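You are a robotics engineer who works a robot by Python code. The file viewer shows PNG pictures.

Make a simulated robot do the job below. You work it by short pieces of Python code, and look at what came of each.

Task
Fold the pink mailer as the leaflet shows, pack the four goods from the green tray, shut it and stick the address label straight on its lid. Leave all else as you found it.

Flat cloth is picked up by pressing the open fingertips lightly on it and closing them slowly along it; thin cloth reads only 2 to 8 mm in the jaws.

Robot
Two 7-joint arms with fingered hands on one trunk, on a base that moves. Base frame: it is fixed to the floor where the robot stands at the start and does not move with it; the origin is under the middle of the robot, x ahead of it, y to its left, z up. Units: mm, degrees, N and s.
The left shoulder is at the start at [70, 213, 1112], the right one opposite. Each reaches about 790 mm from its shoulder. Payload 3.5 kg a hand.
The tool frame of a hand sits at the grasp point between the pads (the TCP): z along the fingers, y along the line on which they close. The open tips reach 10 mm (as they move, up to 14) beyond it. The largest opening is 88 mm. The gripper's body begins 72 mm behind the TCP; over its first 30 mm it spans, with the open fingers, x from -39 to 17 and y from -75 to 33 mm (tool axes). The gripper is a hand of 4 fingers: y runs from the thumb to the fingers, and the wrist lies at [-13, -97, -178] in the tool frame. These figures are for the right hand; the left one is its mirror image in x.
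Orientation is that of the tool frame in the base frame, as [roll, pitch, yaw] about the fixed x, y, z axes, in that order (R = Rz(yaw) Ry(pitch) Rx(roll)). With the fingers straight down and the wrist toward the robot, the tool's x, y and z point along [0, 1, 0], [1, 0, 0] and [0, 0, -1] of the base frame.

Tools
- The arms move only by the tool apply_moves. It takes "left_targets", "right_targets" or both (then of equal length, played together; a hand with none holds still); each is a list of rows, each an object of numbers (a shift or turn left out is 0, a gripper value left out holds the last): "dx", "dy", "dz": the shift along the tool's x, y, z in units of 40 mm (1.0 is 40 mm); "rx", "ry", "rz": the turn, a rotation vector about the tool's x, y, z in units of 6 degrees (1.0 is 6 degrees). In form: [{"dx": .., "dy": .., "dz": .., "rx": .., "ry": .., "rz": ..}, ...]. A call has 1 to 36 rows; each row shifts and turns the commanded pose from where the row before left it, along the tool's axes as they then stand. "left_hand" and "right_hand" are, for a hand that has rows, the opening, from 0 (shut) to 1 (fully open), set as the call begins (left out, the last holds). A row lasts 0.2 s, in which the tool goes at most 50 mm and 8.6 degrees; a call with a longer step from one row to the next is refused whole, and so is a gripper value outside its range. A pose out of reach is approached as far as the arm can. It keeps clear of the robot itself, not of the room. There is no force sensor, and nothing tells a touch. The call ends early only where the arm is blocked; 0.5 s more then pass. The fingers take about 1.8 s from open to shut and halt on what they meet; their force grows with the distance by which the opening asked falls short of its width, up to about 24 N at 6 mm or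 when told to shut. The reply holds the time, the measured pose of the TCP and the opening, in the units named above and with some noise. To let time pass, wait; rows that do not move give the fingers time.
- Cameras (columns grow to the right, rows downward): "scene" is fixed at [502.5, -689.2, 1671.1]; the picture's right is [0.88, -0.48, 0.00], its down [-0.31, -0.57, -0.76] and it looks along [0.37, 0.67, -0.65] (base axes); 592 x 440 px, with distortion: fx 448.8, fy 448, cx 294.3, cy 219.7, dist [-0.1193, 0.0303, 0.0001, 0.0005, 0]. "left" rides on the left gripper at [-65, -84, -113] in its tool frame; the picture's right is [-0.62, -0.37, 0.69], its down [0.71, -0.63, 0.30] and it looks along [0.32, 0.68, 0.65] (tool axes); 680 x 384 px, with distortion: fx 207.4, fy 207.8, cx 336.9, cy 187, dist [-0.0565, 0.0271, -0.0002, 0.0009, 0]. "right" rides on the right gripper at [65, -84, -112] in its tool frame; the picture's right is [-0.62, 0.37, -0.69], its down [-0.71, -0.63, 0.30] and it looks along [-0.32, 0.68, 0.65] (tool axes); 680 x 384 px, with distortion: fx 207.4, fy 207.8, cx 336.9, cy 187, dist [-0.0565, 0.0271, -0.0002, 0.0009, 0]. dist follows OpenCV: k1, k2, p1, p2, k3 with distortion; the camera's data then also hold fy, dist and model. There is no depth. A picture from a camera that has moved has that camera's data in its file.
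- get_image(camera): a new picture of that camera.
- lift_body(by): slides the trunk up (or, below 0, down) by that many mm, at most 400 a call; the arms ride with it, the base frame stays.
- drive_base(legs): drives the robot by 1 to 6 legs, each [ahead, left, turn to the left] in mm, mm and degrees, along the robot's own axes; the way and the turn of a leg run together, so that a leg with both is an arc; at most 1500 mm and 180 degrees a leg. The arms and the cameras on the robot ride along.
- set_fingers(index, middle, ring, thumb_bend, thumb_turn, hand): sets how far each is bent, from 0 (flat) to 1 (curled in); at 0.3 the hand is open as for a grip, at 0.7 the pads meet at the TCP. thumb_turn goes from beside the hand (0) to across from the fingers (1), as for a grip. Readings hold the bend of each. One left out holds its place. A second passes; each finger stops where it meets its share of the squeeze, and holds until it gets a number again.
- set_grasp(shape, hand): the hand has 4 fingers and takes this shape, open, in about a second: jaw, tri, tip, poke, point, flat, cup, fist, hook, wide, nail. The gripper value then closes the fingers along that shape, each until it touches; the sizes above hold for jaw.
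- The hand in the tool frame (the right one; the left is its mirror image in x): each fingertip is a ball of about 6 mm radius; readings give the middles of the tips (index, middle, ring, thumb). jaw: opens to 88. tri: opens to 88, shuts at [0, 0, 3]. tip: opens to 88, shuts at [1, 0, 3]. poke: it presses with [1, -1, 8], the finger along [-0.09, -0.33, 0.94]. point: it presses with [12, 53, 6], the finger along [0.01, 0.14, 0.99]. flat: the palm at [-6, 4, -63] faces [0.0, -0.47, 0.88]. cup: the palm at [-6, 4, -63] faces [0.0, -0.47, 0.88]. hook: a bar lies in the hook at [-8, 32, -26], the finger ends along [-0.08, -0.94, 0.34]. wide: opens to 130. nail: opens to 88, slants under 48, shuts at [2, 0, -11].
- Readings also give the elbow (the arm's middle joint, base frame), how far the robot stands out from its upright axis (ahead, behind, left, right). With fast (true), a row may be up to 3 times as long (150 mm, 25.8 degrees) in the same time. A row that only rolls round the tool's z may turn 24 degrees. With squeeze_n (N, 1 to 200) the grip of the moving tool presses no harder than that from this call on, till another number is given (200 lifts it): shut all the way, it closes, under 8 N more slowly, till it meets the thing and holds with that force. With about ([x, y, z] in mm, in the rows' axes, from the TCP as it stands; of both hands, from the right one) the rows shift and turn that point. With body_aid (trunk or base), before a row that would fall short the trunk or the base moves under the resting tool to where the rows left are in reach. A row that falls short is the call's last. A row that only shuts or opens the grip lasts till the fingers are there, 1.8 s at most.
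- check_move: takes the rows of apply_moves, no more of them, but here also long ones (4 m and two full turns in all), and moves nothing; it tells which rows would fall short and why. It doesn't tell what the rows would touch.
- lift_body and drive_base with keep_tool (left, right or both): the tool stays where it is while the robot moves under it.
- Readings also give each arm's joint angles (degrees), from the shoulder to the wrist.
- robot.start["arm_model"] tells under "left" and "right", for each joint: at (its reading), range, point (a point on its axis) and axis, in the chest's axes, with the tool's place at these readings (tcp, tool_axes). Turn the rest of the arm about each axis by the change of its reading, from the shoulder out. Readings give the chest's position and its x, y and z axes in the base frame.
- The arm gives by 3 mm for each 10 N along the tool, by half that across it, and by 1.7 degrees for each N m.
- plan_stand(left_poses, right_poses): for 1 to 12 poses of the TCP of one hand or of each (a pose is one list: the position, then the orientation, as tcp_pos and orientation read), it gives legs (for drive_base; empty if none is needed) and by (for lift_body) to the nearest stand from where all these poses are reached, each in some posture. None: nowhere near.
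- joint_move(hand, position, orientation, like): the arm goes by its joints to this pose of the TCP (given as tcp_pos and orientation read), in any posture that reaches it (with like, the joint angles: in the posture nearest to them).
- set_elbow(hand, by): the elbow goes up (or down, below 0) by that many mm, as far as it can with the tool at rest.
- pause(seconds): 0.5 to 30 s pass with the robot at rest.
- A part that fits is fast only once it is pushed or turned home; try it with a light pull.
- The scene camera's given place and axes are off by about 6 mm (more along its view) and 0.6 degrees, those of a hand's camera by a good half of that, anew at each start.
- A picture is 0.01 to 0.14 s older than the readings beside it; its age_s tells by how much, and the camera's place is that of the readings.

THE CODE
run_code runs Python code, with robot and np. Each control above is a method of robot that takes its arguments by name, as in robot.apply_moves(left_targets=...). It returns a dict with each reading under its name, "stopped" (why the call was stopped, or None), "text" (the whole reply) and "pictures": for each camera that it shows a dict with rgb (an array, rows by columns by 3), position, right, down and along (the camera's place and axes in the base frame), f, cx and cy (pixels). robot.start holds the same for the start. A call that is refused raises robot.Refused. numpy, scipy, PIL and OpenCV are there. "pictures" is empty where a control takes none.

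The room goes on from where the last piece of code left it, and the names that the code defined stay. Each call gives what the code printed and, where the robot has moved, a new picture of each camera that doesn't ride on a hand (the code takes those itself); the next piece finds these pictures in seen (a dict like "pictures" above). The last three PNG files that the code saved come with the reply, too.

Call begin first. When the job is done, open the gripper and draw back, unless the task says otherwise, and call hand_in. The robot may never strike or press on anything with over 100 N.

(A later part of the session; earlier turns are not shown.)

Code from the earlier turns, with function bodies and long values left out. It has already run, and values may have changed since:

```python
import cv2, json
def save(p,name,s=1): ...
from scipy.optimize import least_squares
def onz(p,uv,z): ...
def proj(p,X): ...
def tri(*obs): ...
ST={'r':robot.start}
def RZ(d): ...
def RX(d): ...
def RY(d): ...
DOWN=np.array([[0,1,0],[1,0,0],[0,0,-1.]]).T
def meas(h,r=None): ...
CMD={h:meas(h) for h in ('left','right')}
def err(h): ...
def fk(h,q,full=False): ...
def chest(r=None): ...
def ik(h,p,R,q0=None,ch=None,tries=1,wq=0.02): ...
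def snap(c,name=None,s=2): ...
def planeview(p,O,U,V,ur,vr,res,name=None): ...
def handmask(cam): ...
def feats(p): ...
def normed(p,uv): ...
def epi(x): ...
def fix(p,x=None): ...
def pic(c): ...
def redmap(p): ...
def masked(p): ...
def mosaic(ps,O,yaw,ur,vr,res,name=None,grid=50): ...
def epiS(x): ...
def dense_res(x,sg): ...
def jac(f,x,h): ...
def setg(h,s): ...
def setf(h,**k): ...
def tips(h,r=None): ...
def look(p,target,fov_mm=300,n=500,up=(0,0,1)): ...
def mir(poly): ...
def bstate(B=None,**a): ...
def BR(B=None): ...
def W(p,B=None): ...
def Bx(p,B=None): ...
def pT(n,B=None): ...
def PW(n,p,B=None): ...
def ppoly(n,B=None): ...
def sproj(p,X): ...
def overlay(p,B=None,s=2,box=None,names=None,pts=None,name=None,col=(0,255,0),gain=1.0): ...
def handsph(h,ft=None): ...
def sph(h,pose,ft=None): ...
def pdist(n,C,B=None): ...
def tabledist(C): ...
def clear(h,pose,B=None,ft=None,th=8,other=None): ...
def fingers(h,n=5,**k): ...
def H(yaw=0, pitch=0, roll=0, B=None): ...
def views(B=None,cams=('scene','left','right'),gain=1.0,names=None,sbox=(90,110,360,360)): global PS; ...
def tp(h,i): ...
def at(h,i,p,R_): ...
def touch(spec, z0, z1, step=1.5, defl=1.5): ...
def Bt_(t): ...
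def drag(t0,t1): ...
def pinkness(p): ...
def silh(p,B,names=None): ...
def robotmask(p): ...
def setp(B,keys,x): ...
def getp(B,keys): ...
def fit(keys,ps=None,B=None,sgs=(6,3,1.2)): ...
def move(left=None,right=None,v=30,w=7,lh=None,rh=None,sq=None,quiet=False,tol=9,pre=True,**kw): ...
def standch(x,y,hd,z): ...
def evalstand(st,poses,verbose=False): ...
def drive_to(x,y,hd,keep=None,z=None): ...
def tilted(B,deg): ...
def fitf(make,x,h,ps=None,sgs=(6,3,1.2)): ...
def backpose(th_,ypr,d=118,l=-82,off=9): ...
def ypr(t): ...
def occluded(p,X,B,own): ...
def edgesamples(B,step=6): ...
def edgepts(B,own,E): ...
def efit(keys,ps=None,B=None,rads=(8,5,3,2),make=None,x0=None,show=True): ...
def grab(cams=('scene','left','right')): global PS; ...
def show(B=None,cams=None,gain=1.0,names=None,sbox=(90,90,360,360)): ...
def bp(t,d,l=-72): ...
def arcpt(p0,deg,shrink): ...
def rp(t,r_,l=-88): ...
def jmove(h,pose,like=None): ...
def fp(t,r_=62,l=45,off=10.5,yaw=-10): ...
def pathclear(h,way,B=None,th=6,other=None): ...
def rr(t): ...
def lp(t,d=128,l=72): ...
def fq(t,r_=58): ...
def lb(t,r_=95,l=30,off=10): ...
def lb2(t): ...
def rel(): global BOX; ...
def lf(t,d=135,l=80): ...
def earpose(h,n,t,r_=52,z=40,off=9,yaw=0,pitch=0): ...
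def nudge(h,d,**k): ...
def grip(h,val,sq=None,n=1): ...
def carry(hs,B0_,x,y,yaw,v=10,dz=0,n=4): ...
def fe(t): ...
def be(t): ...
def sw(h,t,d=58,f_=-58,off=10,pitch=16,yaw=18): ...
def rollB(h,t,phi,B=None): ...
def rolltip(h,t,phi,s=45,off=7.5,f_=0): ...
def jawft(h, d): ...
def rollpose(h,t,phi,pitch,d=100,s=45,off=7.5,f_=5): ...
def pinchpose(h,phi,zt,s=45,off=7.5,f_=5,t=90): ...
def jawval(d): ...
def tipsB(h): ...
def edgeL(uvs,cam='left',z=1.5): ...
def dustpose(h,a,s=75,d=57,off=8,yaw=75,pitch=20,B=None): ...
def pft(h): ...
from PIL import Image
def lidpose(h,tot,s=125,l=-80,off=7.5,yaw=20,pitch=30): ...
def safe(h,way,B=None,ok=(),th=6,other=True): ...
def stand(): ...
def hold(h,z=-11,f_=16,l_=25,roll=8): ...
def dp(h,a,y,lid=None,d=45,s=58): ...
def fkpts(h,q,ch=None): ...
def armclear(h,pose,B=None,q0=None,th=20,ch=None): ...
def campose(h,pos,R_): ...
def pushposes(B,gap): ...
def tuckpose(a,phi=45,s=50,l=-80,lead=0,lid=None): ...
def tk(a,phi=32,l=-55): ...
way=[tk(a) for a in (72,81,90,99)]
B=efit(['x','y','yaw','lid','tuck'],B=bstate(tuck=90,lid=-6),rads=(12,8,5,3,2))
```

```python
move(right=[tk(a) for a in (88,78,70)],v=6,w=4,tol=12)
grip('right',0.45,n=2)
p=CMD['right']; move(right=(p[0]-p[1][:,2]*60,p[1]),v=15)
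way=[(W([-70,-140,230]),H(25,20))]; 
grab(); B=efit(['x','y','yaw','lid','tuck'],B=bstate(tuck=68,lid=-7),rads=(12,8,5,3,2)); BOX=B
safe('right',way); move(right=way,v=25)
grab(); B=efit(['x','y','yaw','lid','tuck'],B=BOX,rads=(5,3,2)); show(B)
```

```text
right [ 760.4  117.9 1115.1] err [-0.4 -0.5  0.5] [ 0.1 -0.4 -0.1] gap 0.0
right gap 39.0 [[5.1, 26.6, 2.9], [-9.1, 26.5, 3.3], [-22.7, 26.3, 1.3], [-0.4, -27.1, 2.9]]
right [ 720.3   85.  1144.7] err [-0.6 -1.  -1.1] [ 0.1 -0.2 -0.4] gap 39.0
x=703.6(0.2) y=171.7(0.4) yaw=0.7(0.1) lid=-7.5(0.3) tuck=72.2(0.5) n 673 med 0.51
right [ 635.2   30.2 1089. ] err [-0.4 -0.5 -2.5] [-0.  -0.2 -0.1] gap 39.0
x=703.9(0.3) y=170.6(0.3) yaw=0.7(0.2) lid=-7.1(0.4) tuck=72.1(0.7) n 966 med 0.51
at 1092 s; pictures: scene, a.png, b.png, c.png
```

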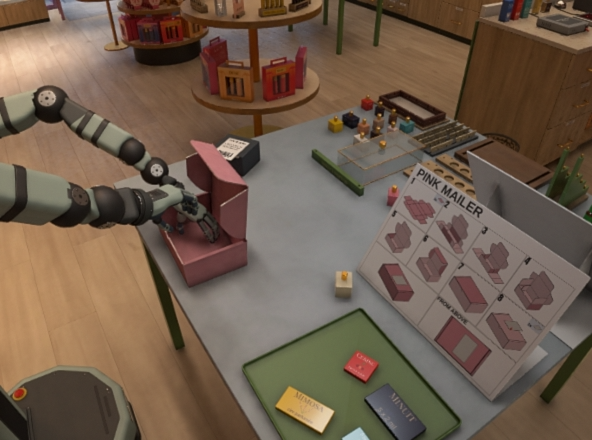

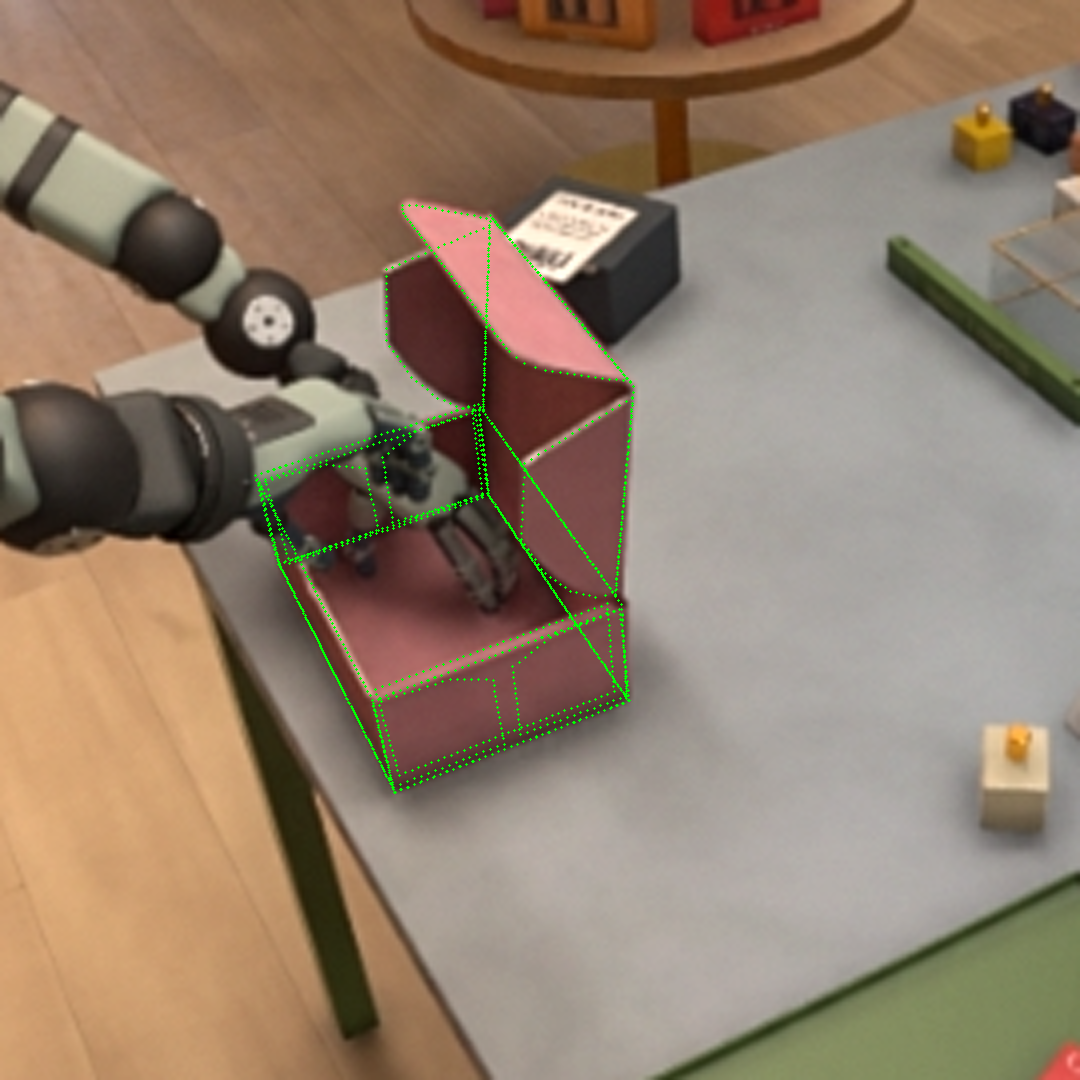

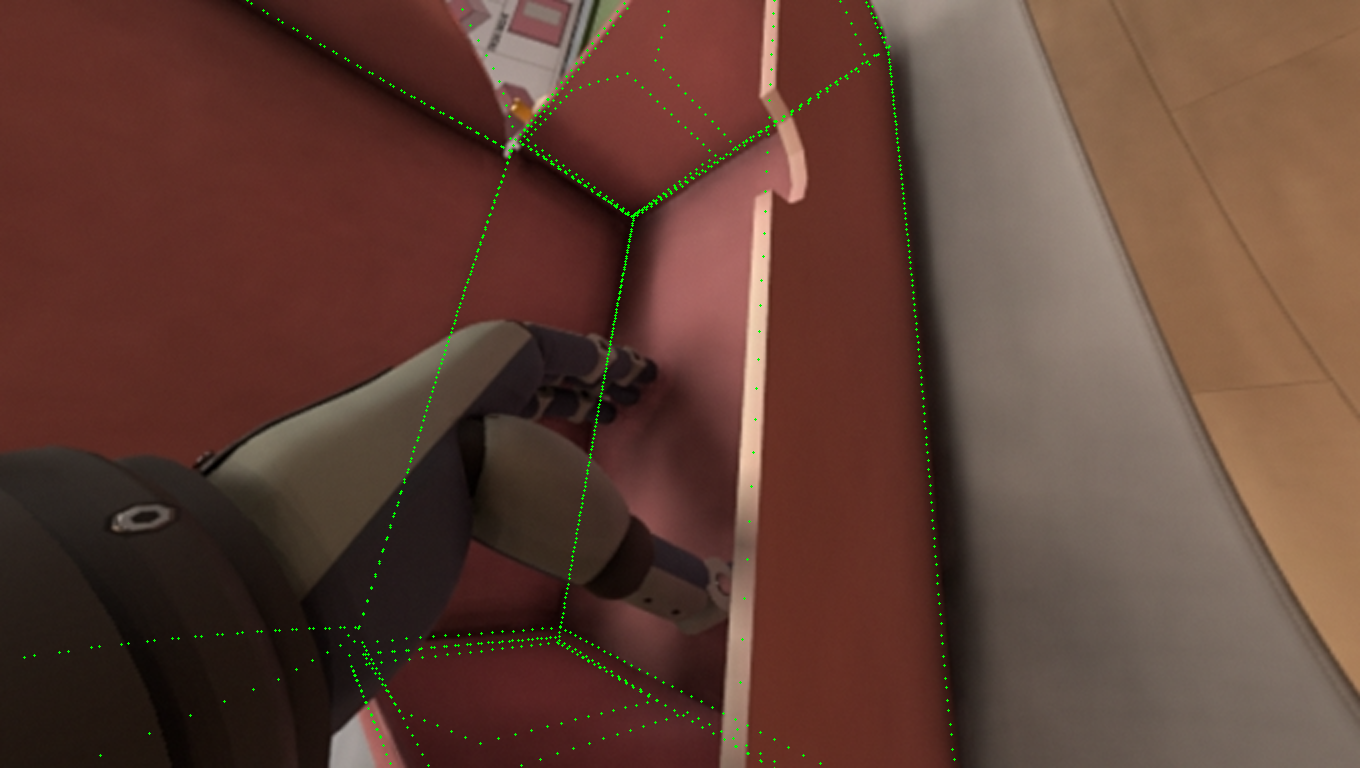

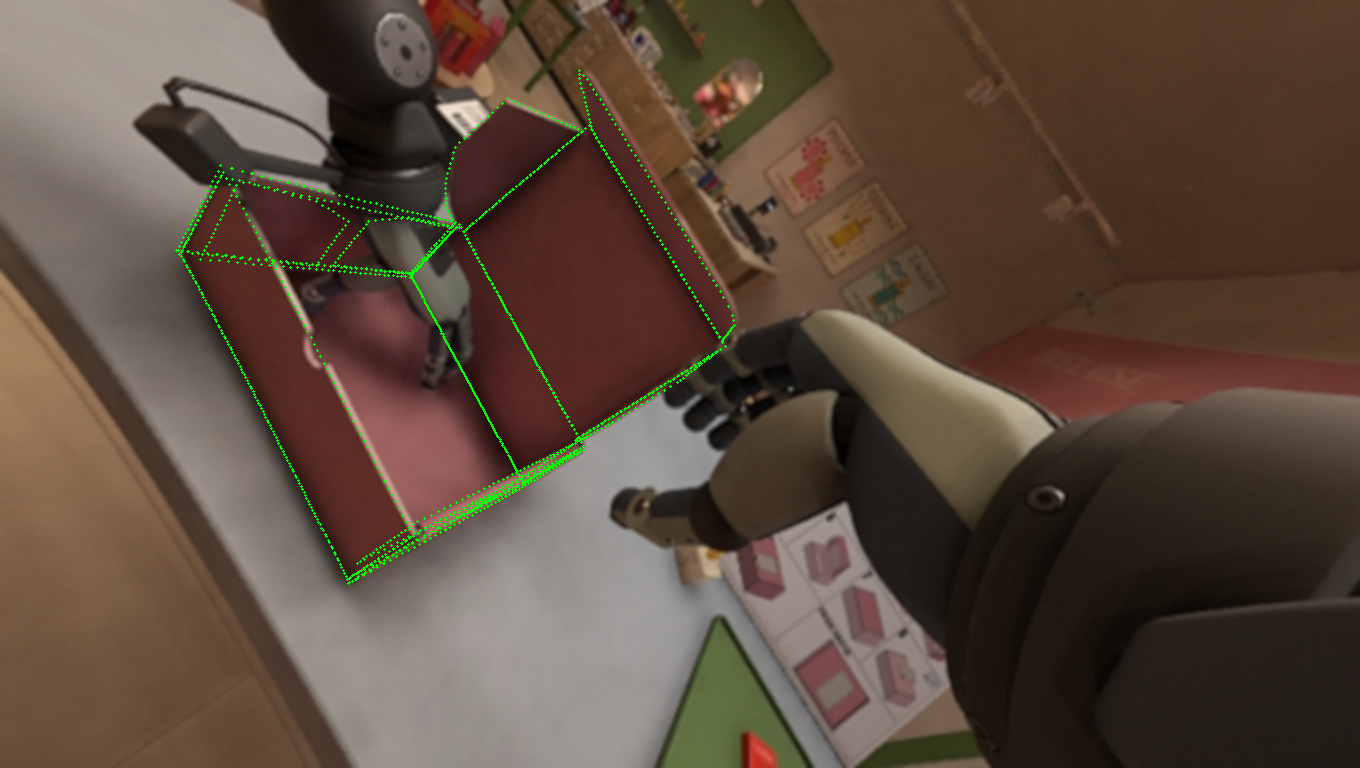

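```python
BOX=B
way=[(W([0,35,22]),H(-50,0)),(W([-20,40,110]),H(-50,0)),(W([-110,170,150]),H(-40,0))]
move(right=(W([-90,-300,190]),H(15,0)),rh=1.0,v=28)
safe('left',way,ok=('base','table')); move(left=way,v=22,tol=13)
drive_to(150,40,0,keep='both',z=1200)
def R0(yaw,pitch=0,roll=0): return RZ(yaw)@RY(-pitch)@RX(roll)@DOWN
TV=[]
for pos,R_ in [((690,-300,1010),R0(20,-12)),((720,-420,1000),R0(20,-12)),((800,-330,985),R0(10,-15))]:
    move(right=(np.array(pos,float),R_),v=28); TV.append(pic('right'))
for p,n in zip(TV,'abc'): save(p,n+'.png',s=2)
```

```text
right [ 615.9 -129.9 1049. ] err [-1.4  0.5 -2.5] [ 0.5 -0.2 -0.2] gap 83.0
left [ 593.7  340.7 1010. ] err [ 1.7  1.4 -1.5] [0.2 0.2 0.1] gap 81.1
 [145.7, 41.8, 0.0] [152.6, 44.2, 1197.7] [('left', array([ 1.6,  5.7, -2.7])), ('right', array([ 0.4,  3.3, -3.1]))]
right [ 687.6 -302.6 1012. ] err [-2.4 -2.6  2. ] [-0.1  0.1 -0.3] gap 83.0
right [ 719.4 -422.4 1001.3] err [-0.6 -2.4  1.3] [-0.   0.1 -0.3] gap 83.0
right [ 799.7 -332.   986.2] err [-0.3 -2.   1.2] [-0.2  0.2 -0. ] gap 83.0
at 1118 s; pictures: scene, a.png, b.png, c.png
```

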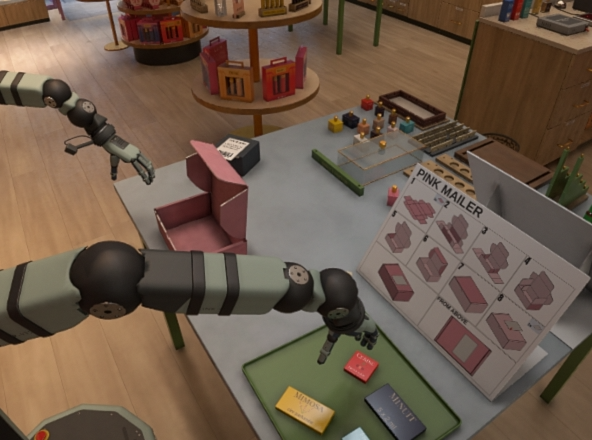

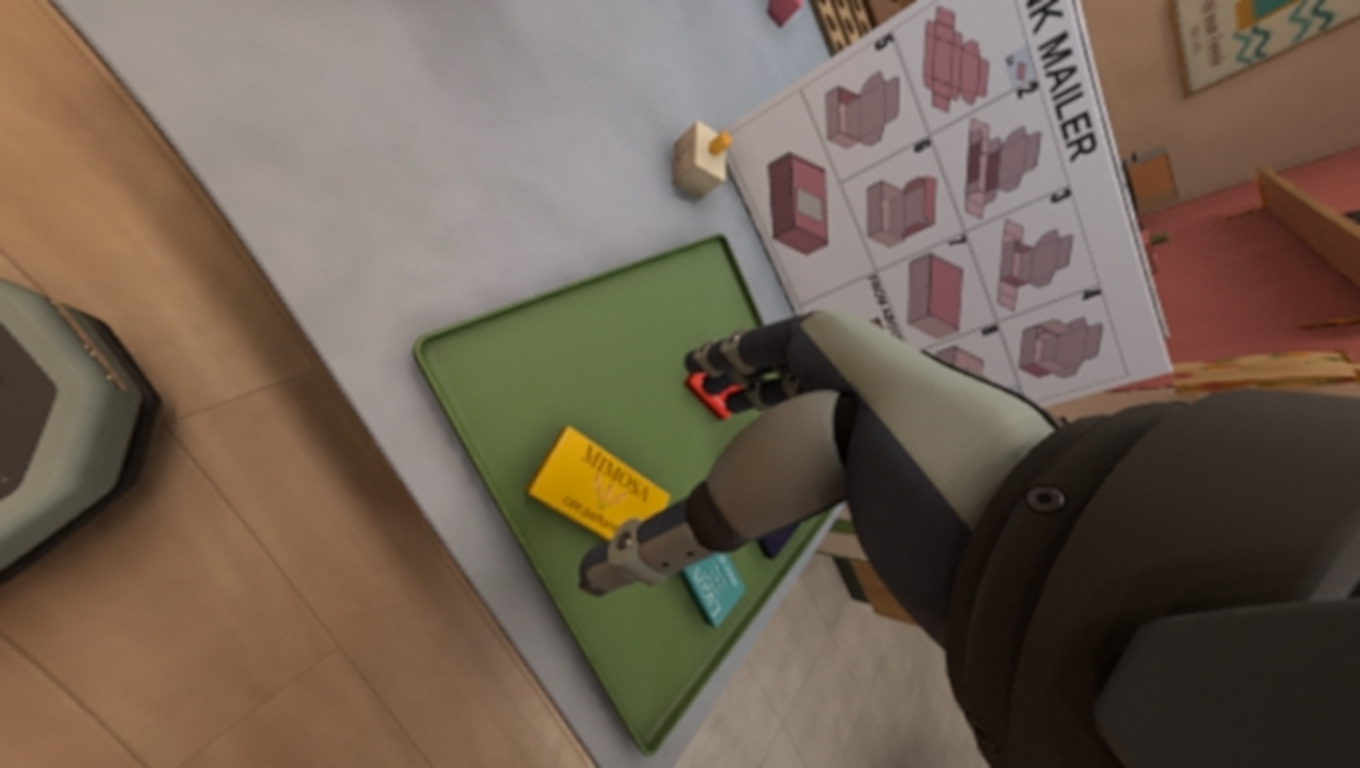

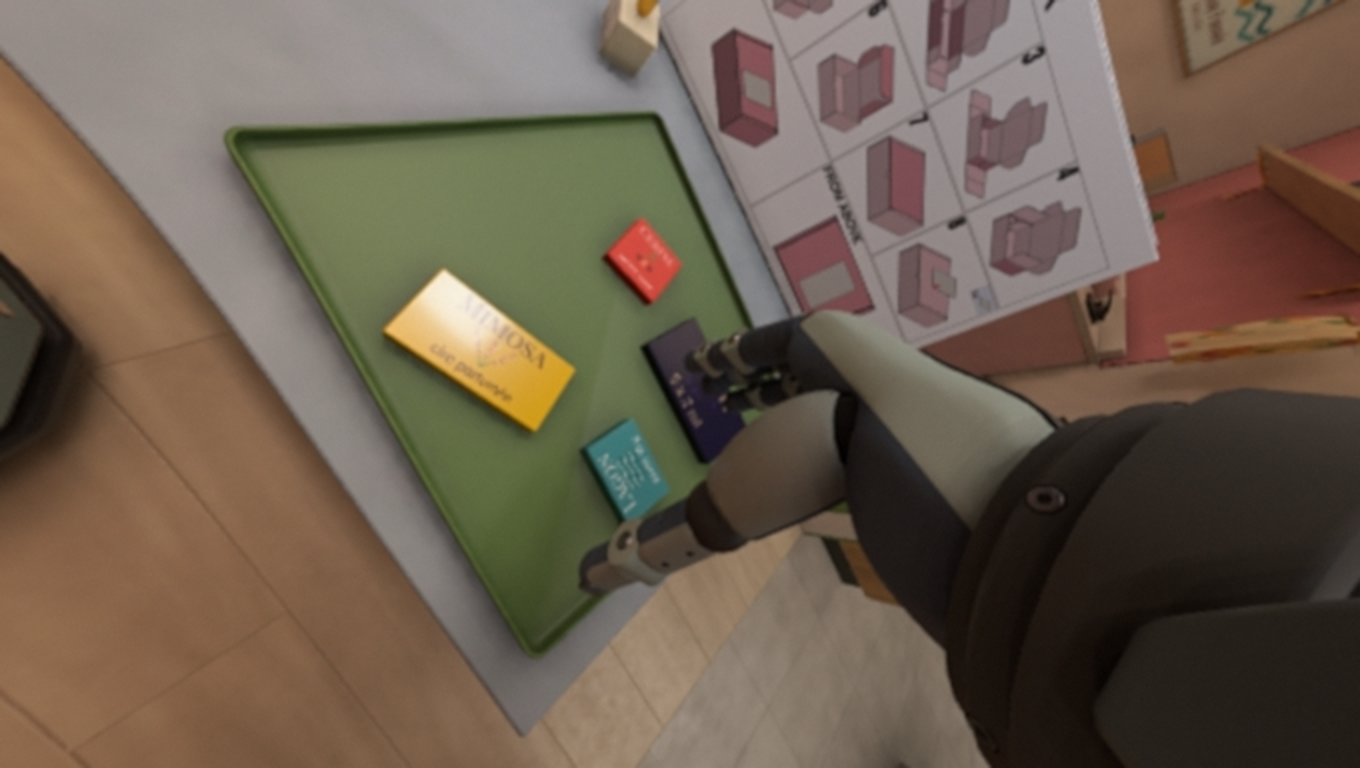

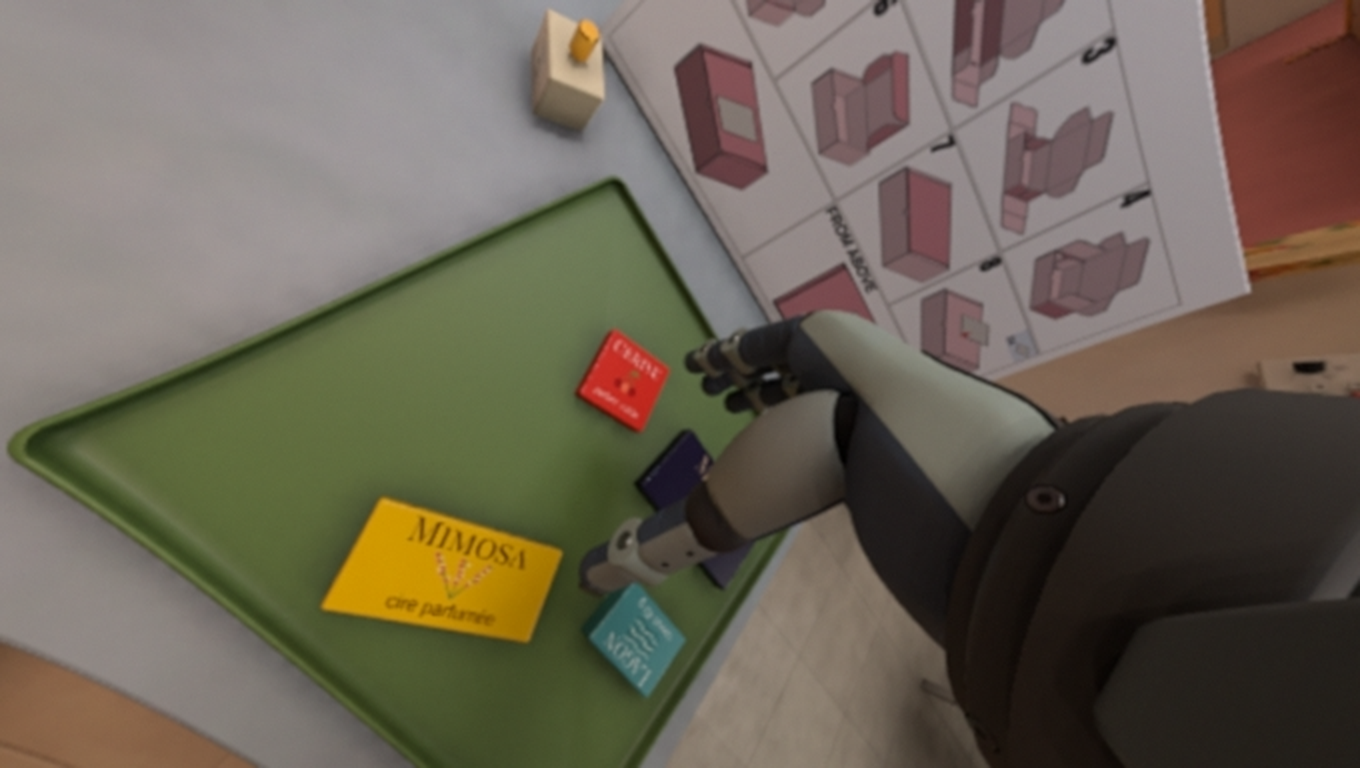

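```python
SC=pic('scene')
h2=lambda u,v:(u/2-.25,v/2-.25)
obs={'mimosa':[[(0,569,427),(1,443,270),(2,382,498),(3,581,773)],[(0,529,491),(1,385,331),(2,321,608),(3,552,812)],[(1,535,431),(2,528,641),(3,646,863)],[(0,671,497),(1,575,370),(2,563,550),(3,669,823)]],
'cerise':[[(1,641,219),(2,615,330),(3,714,701)],[(1,607,258),(2,579,392),(3,688,737)],[(1,654,301),(2,641,430),(3,732,763)],[(1,683,266),(2,669,370),(3,757,727)]],
'lagon':[[(1,631,419),(2,636,583),(3,722,856)],[(1,586,449),(2,588,635),(0,683,571)],[(2,648,696),(0,716,627)],[(1,669,490),(2,686,638),(0,746,591)]],
'minuit':[[(1,694,318),(2,688,430),(3,775,768)],[(1,645,347),(2,639,484),(3,730,797)],[(1,708,461),(2,724,588)]]}
VV=TV+[SC]
def rect(x): 
    return np.array([[x[0],x[1],x[5]]])+(RZ(x[2])@np.array([[x[3]/2,x[4]/2,0],[-x[3]/2,x[4]/2,0],[-x[3]/2,-x[4]/2,0],[x[3]/2,-x[4]/2,0]]).T).T
G={}
for n,o in obs.items():
    def f(x):
        C=rect(x); return np.concatenate([proj(VV[i],C[k])-h2(u,v) for k,oo in enumerate(o) for i,u,v in oo])
    c=onz(VV[o[0][0][0]],h2(*o[0][0][1:]),875)
    s=least_squares(f,[c[0],c[1]-30,0,55,70,875],loss='soft_l1'); G[n]=s.x
    print(n,s.x.round(1),'rms',np.sqrt((s.fun**2).mean()).round(2))
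# tray corners (rim top)
for oo in [[(0,414,350),(1,225,131),(2,9,447),(3,486,735)],[(0,724,236),(1,659,113),(2,617,177),(3,723,618)],[(0,650,754),(1,534,658)]]:
    print(tri(*[(VV[i],h2(u,v)) for i,u,v in oo]))
```

```text
mimosa [ 715.5 -352.    29.4   48.7   99.1  873.8] rms 0.61
cerise [ 860.2 -327.9   23.9   50.    50.6  873.2] rms 0.6
lagon [ 764.6 -464.7    2.3   41.2   61.5  874.2] rms 0.8
minuit [ 856.2 -441.6    3.8   56.1  108.1  872.3] rms 0.54
(array([ 650.9, -213.6,  873.9]), [2.6, 2.9, 0.9, 2.4])
(array([ 945.6, -205.6,  871.2]), [1.5, 2.5, 1.5, 1.9])
(array([ 657.7, -525.2,  870. ]), [0.2, 0.2])
at 1120 s; pictures: none, as the robot has not moved
```

```python
def gpose(n,z,dx=0):
    g=G[n]; R_=R0(g[2]); return (np.array([g[0],g[1],z])+R_@[5+dx,0,0],R_)
grip('right',0.85,sq=200)
move(right=[gpose('minuit',960),gpose('minuit',900)],v=22)
p=pic('right'); 
def drawrect(p,x,name,box=None,s=2):
    im=cv2.resize(p['rgb'],None,fx=s,fy=s,interpolation=cv2.INTER_CUBIC).copy(); C=rect(x)
    for k in range(4):
        for t in np.linspace(0,1,25):
            u=(proj(p,C[k]*(1-t)+C[(k+1)%4]*t)+.5)*s-.5; cv2.circle(im,(int(round(u[0])),int(round(u[1]))),1,(0,255,0),-1)
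    if box is not None: im=im[box[1]*s:box[3]*s,box[0]*s:box[2]*s]
    Image.fromarray(im).save(name)
drawrect(p,G['minuit'],'a.png',box=(220,130,450,340),s=5)
for z in (880,876,873,870):
    move(right=gpose('minuit',z),v=4); 
    if err('right')[0][2]>2.5: break
print(ST['r']['right_fingertips'])
p=pic('right'); drawrect(p,G['minuit'],'b.png',box=(220,130,450,340),s=5)
```

```text
right gap 75.0 [[4.8, 43.0, 4.4], [-8.6, 43.9, 2.7], [-22.9, 43.7, 0.1], [0.2, -42.6, 2.2]]
Traceback (most recent call last):
  File "code151", line 5, in <module>
    move(right=[gpose('minuit',960),gpose('minuit',900)],v=22)
    ~~~~^^^^^^^^^^^^^^^^^^^^^^^^^^^^^^^^^^^^^^^^^^^^^^^^^^^^^^
  File "code25", line 9, in move
    if 'every row is in reach' not in t: raise RuntimeError(t[:500])
                                         ^^^^^^^^^^^^^^^^^^^^^^^^^^^
RuntimeError: right hand would fall short: row 4, 5, 6, 9 (row 4: the arm is stretched; short by 4.0 mm and 0.0 degrees; no clear posture reaches the last pose from here; it does with the base 100.0 mm ahead and 0.0 to the left; with body_aid the robot looks for a place from which the rows are in reach)
right fingertips at the last pose, as now bent (base frame): [[896.0, -431.0, 898.0], [897.0, -445.0, 898.0], [899.0, -459.0, 901.0], [810.0, -442.0, 898.0]]
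at 1123 s; pictures: scene
```

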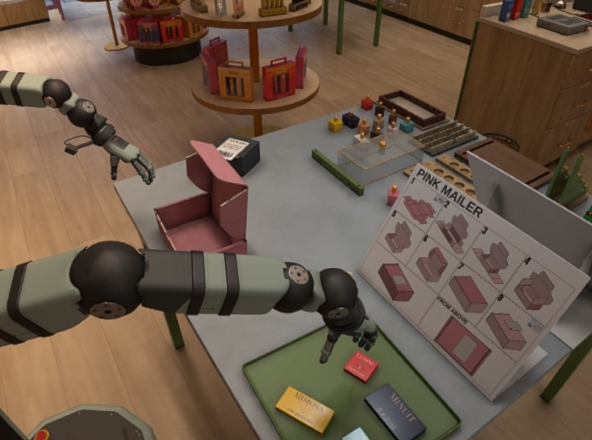

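```python
move(left=(np.array([590,450,1010.]),R0(-45,0)),v=25)
drive_to(225,20,0,keep='both',z=1170)
move(right=[gpose('minuit',960),gpose('minuit',900)],v=22)
p=pic('right'); 
def drawrect(p,x,name,box=None,s=2):
    im=cv2.resize(p['rgb'],None,fx=s,fy=s,interpolation=cv2.INTER_CUBIC).copy(); C=rect(x)
    for k in range(4):
        for t in np.linspace(0,1,25):
            u=(proj(p,C[k]*(1-t)+C[(k+1)%4]*t)+.5)*s-.5; cv2.circle(im,(int(round(u[0])),int(round(u[1]))),1,(0,255,0),-1)
    if box is not None: im=im[box[1]*s:box[3]*s,box[0]*s:box[2]*s]
    Image.fromarray(im).save(name)
drawrect(p,G['minuit'],'a.png',box=(220,130,450,340),s=5)
```

```text
left [ 590.7  447.9 1010.2] err [ 0.7 -2.1  0.2] [-0.1 -0.1  0.2] gap 81.1
 [226.5, 19.1, 0.2] [230.9, 21.9, 1170.4] [('left', array([-1., -2.,  1.])), ('right', array([-2.5, -2.4,  1. ]))]
right [ 855.5 -437.6  899.9] err [-0.4 -1.  -0.1] [-0.   0.1 -0.3] gap 74.7
at 1137 s; pictures: scene, a.png
```

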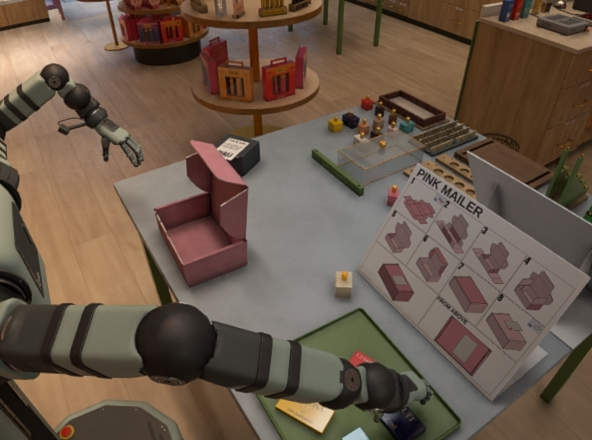

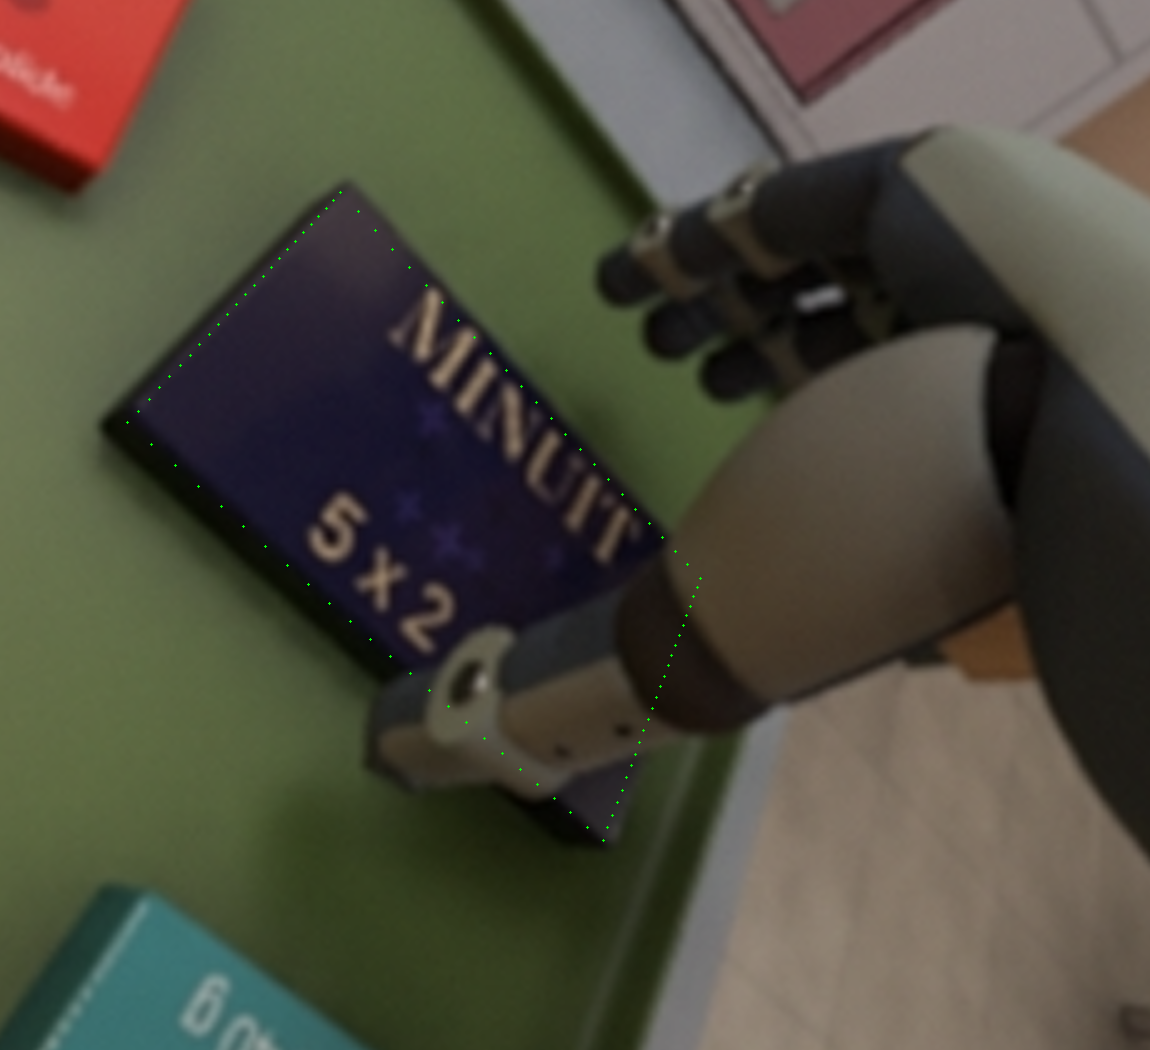

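```python
VV.append(p)
obs['minuit'][0].append((4,2*290,2*166.6)); obs['minuit'][1].append((4,2*248,2*212.4)); obs['minuit'][2].append((4,2*343.6,2*295.6))
def refit(n):
    o=obs[n]
    def f(x):
        C=rect(x); return np.concatenate([proj(VV[i],C[k])-h2(u,v) for k,oo in enumerate(o) for i,u,v in oo])
    s=least_squares(f,G[n],loss='soft_l1'); G[n]=s.x; print(n,s.x.round(1),'rms',np.sqrt((s.fun**2).mean()).round(2))
refit('minuit')
C=rect(G['minuit'])[1]
for z in (860,862,864,866): print(z,proj(p,[C[0],C[1],z]).round(1))
for z in (882,876,873,870,867):
    move(right=gpose('minuit',z),v=4); 
    if err('right')[0][2]>2.0: break
```

```text
minuit [ 857.4 -441.6    4.    55.8  107.8  873.7] rms 0.9
860 [239.9 216.7]
862 [240.9 216.2]
864 [242.  215.6]
866 [243. 215.]
right [ 856.1 -437.9  882.1] err [-1.  -1.3  0.1] [-0.   0.1 -0.5] gap 74.7
right [ 857.8 -439.1  874.5] err [ 0.7 -2.5 -1.5] [-0.   0.1 -0.5] gap 74.7
right [ 857.8 -438.2  873.7] err [ 0.7 -1.6  0.7] [-0.   0.1 -0.5] gap 74.4
right [ 856.5 -438.8  873.4] err [-0.6 -2.2  3.4] [-0.2 -0.2 -0.4] gap 74.3
at 1145 s; pictures: scene
```

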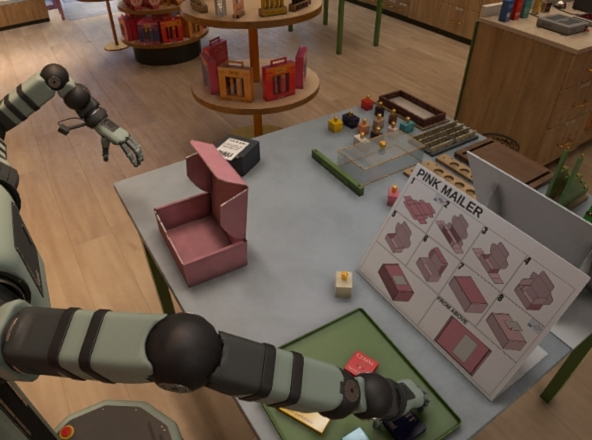

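```python
move(right=gpose('minuit',875.2),v=4)
grip('right',0.0,sq=10,n=4)
nudge('right',[0,0,25],v=6)
print(ST['r']['right_fingertips'])
nudge('right',[0,0,60],v=15)
p=pic('right'); save(p,'a.png',s=2)
```

```text
right [ 856.7 -438.6  875.2] err [-0.4 -2.   0. ] [ 0. -0.  0.] gap 75.6
right gap 52.9 [[5.5, 32.4, 3.2], [-9.7, 32.1, 3.5], [-22.5, 32.3, 1.0], [-0.1, -33.8, 3.3]]
right [ 857.6 -437.8  899.8] err [ 0.5 -1.2 -0.4] [ 0. -0.  0.] gap 52.9
[[5.1, 30.5, 3.6], [-9.5, 31.8, 3.9], [-22.5, 32.3, 1.0], [-0.1, -33.8, 3.3]]
right [ 856.9 -439.1  960.7] err [-0.2 -2.5  0.5] [ 0. -0.  0.] gap 53.1
at 1155 s; pictures: scene, a.png
```

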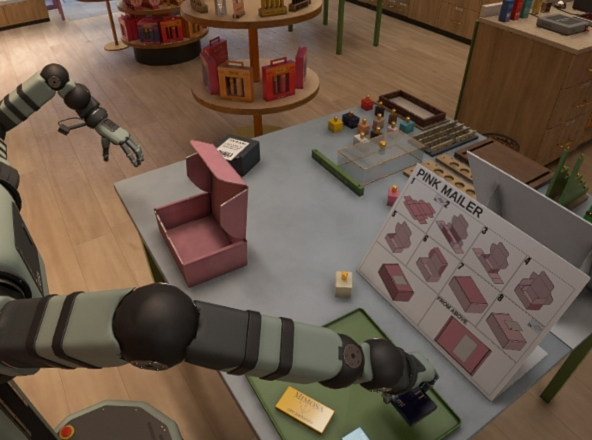

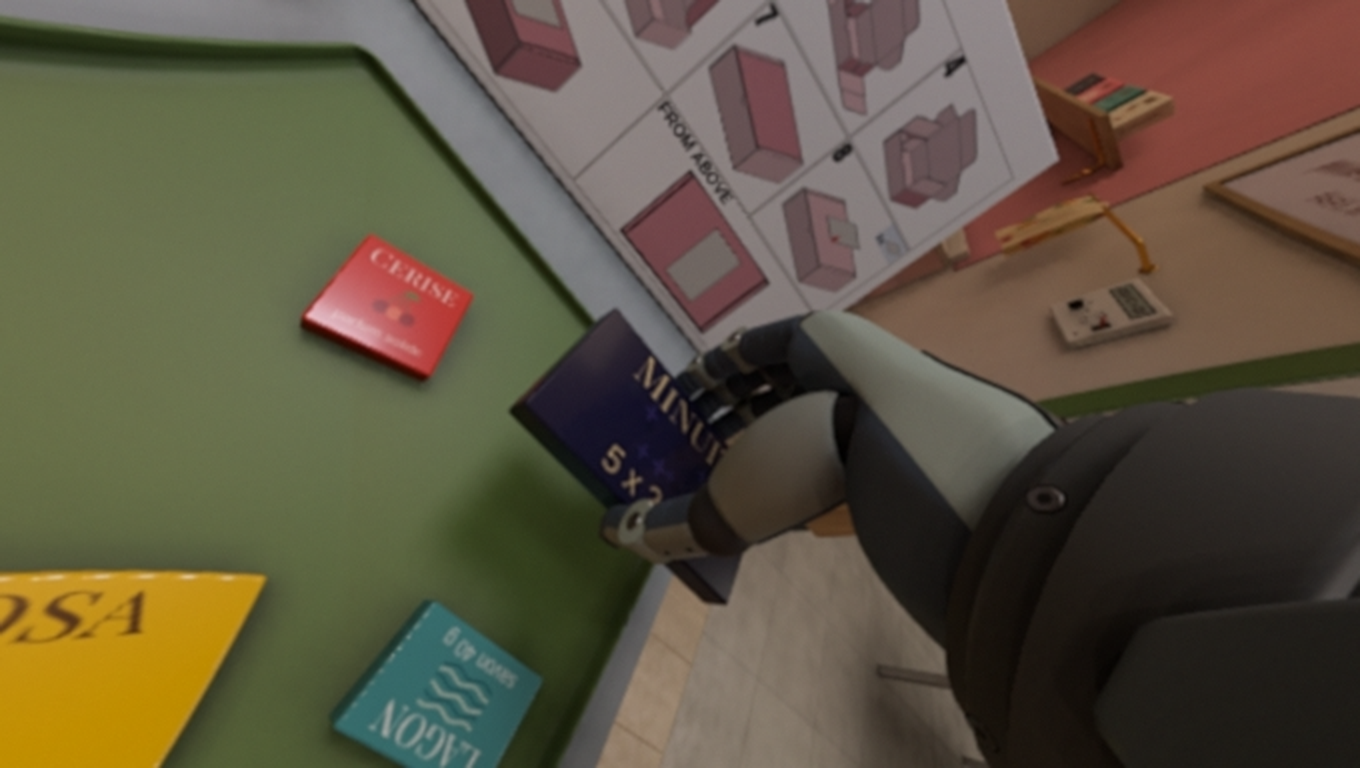

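```python
def tobox(f_,l_,z_):
    way=[(np.array([800,-280,985.]),R0(5)),(np.array([725,-120,985.]),R0(5)),(W([-55,-170,120]),H(0)),(W([-55,l_,120]),H(0)),(W([f_,l_,112]),H(0)),(W([f_,l_,z_]),H(0))]
    print(safe('right',way,ok=('base','table')),[armclear('right',p)[0] for p in way[-3:]])
    move(right=way[:-1],v=24); move(right=way[-1],v=12)
tobox(6,39,32)
grab(); B=efit(['x','y','yaw'],B=BOX,rads=(5,3,2)); show(B)
```

```text
{} [{}, {}, {}]
Traceback (most recent call last):
  File "code155", line 6, in <module>
    tobox(6,39,32)
    ~~~~~^^^^^^^^^
  File "code155", line 5, in tobox
    move(right=way[:-1],v=24); move(right=way[-1],v=12)
    ~~~~^^^^^^^^^^^^^^^^^^^^^
  File "code25", line 9, in move
    if 'every row is in reach' not in t: raise RuntimeError(t[:500])
                                         ^^^^^^^^^^^^^^^^^^^^^^^^^^^
RuntimeError: right hand would fall short: row 29, 30, 31 (row 29: the arm would meet the robot's body; short by 12.0 mm and 0.0 degrees; no clear posture reaches the last pose from here; it does with the base 71.0 mm ahead and 71.0 to the left; it does with the tool turned by [10.0, 11.0, 0.0] degrees about the base axes; with body_aid the robot looks for a place from which the rows are in reach)
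right fingertips at the last pose, as now bent (base frame): [[742.0, 214.0, 971.0], [742.0, 200.0, 970.0], [742.
at 1157 s; pictures: scene
```

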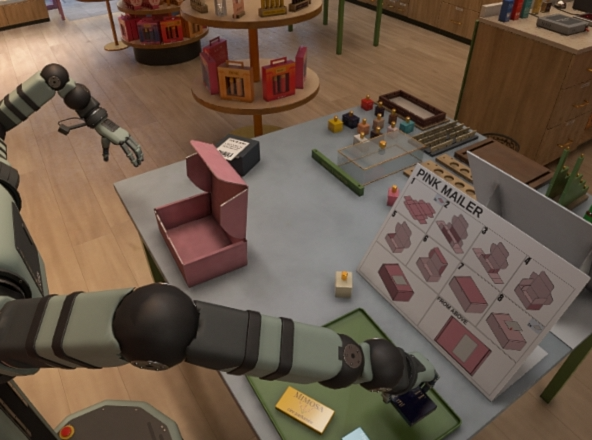

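```python
def tobox(f_,l_,z_,st=(150,170)):
    way=[(np.array([790,-280,985.]),R0(5)),(np.array([735,-130,985.]),R0(5))]
    move(right=way,v=24)
    drive_to(*st,0,keep='both')
    way=[(W([-50,-170,120]),H(0)),(W([-50,l_,120]),H(0)),(W([f_,l_,112]),H(0)),(W([f_,l_,z_]),H(0))]
    print(safe('right',way,ok=('base','table')),[armclear('right',p)[0] for p in way[-3:]])
    move(right=way[:-1],v=24); move(right=way[-1],v=12)
tobox(6,39,32)
grab(); B=efit(['x','y','yaw'],B=BOX,rads=(5,3,2)); show(B)
```

```text
right [ 735.3 -131.   986.7] err [ 0.3 -1.   1.7] [ 0.1  0.3 -0.2] gap 53.2
 [152.5, 166.0, -0.5] [155.7, 171.4, 1170.1] [('left', array([ 1.2, -3.8,  0.1])), ('right', array([-1.1, -4.2,  0.2]))]
{} [{}, {}, {}]
right [711.6 211.8 974.6] err [2.2 2.1 1.1] [ 0.2  0.  -0.2] gap 52.4
right [710.1 210.2 895.1] err [0.7 0.5 1.6] [ 0.2 -0.1 -0.3] gap 52.4
x=704.4(0.2) y=169.6(0.1) yaw=0.6(0.1) n 955 med 0.71
at 1178 s; pictures: scene, a.png, b.png, c.png
```

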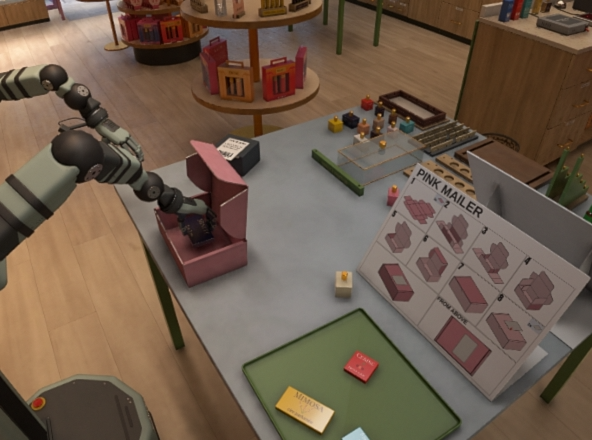

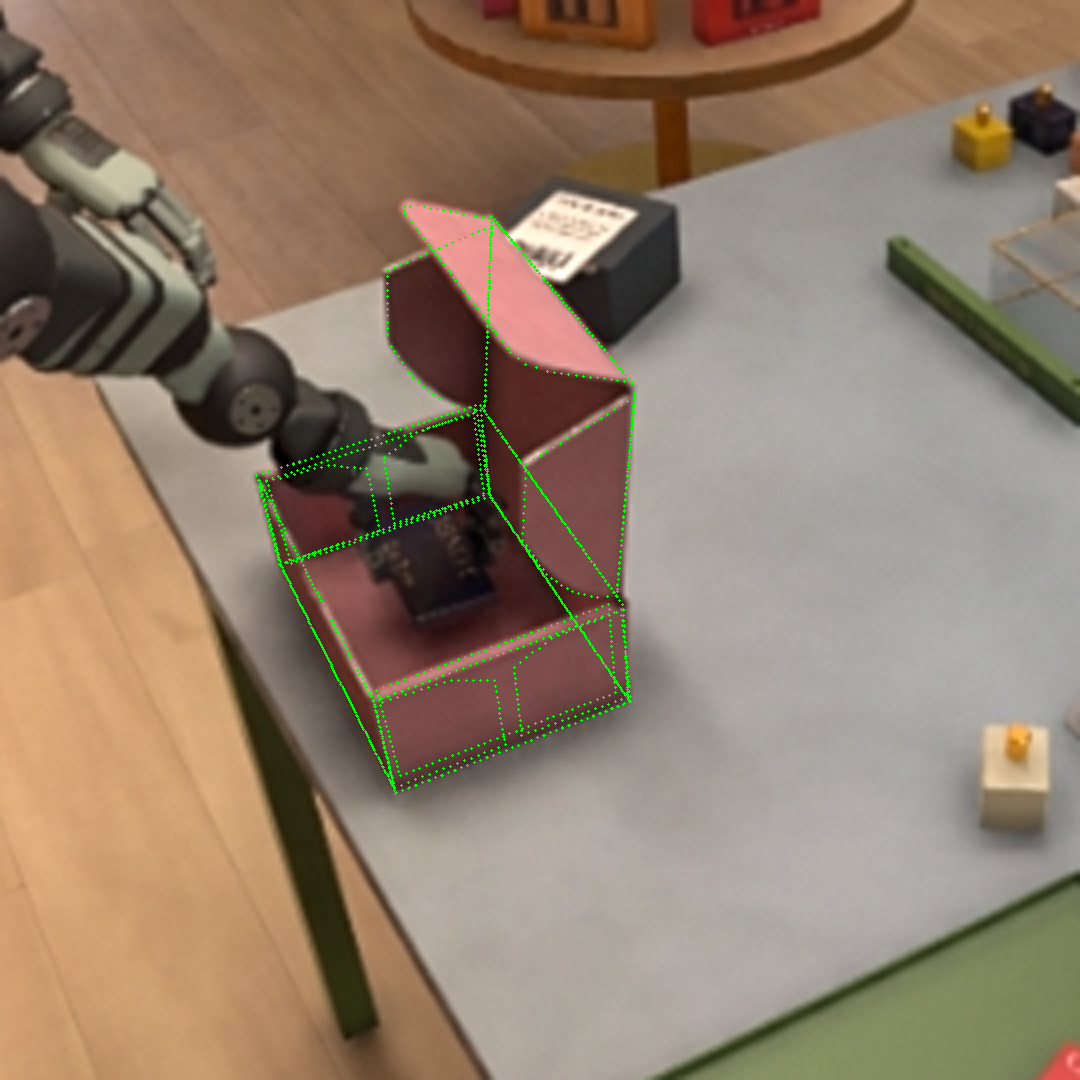

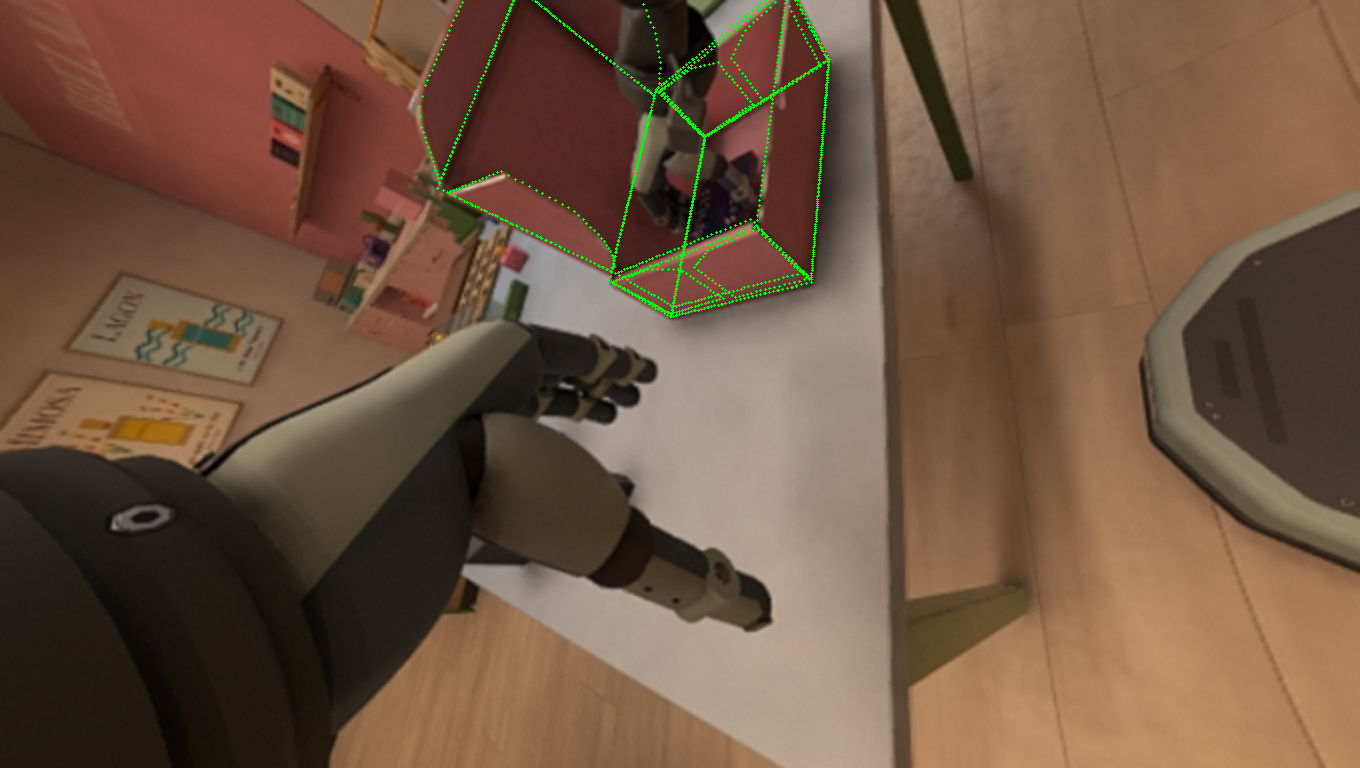

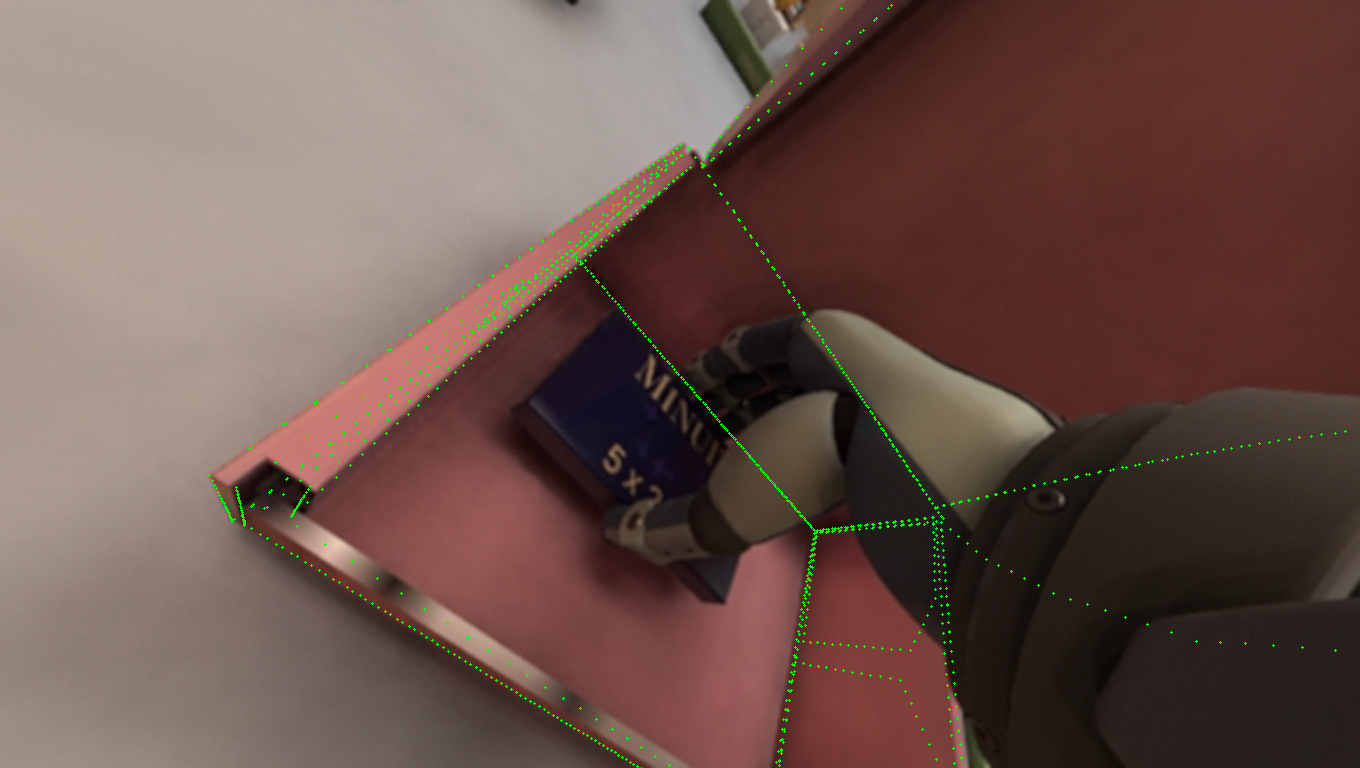

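```python
import inspect
print(BOX, bstate() if callable(bstate) else bstate)
print(meas('right'), stand())
```

```text
{'O': array([703.9, 170.6, 861.5]), 'yaw': np.float64(0.6500504055408011), 'tilt': array([[1., 0., 0.],
       [0., 1., 0.],
       [0., 0., 1.]]), 'a': {'base': 0.0, 'front': 90, 'back': 88, 'lid': np.float64(-7.0767176174909725), 'tuck': np.float64(72.0586080658276), 'feL': 90, 'beL': 90, 'duL': 84.7, 'soL': 90, 'stL': 90, 'siL': 90, 'feR': 90, 'beR': 90, 'duR': 83.3, 'soR': 90, 'stR': 90, 'siR': 90}} {'O': array([703.9, 170.6, 861.5]), 'yaw': np.float64(0.6500504055408011), 'tilt': array([[1., 0., 0.],
       [0., 1., 0.],
       [0., 0., 1.]]), 'a': {'base': 0.0, 'front': 90, 'back': 88, 'lid': np.float64(-7.0767176174909725), 'tuck': np.float64(72.0586080658276), 'feL': 90, 'beL': 90, 'duL': 84.7, 'soL': 90, 'stL': 90, 'siL': 90, 'feR': 90, 'beR': 90, 'duR': 83.3, 'soR': 90, 'stR': 90, 'siR': 90}}
(array([710.1, 210.2, 895.1]), array([[-0.,  1.,  0.],
       [ 1.,  0.,  0.],
       [ 0.,  0., -1.]])) (152.5, 165.9, -0.5, 1167.7)
at 1178 s; pictures: none, as the robot has not moved
```

```python
grab(); show(BOX)
print(G)
```

```text
{'mimosa': array([ 715.5, -352. ,   29.4,   48.7,   99.1,  873.8]), 'cerise': array([ 860.2, -327.9,   23.9,   50. ,   50.6,  873.2]), 'lagon': array([ 764.6, -464.7,    2.3,   41.2,   61.5,  874.2]), 'minuit': array([ 857.4, -441.6,    4. ,   55.8,  107.8,  873.7])}
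at 1181 s; pictures: a.png, b.png, c.png
```

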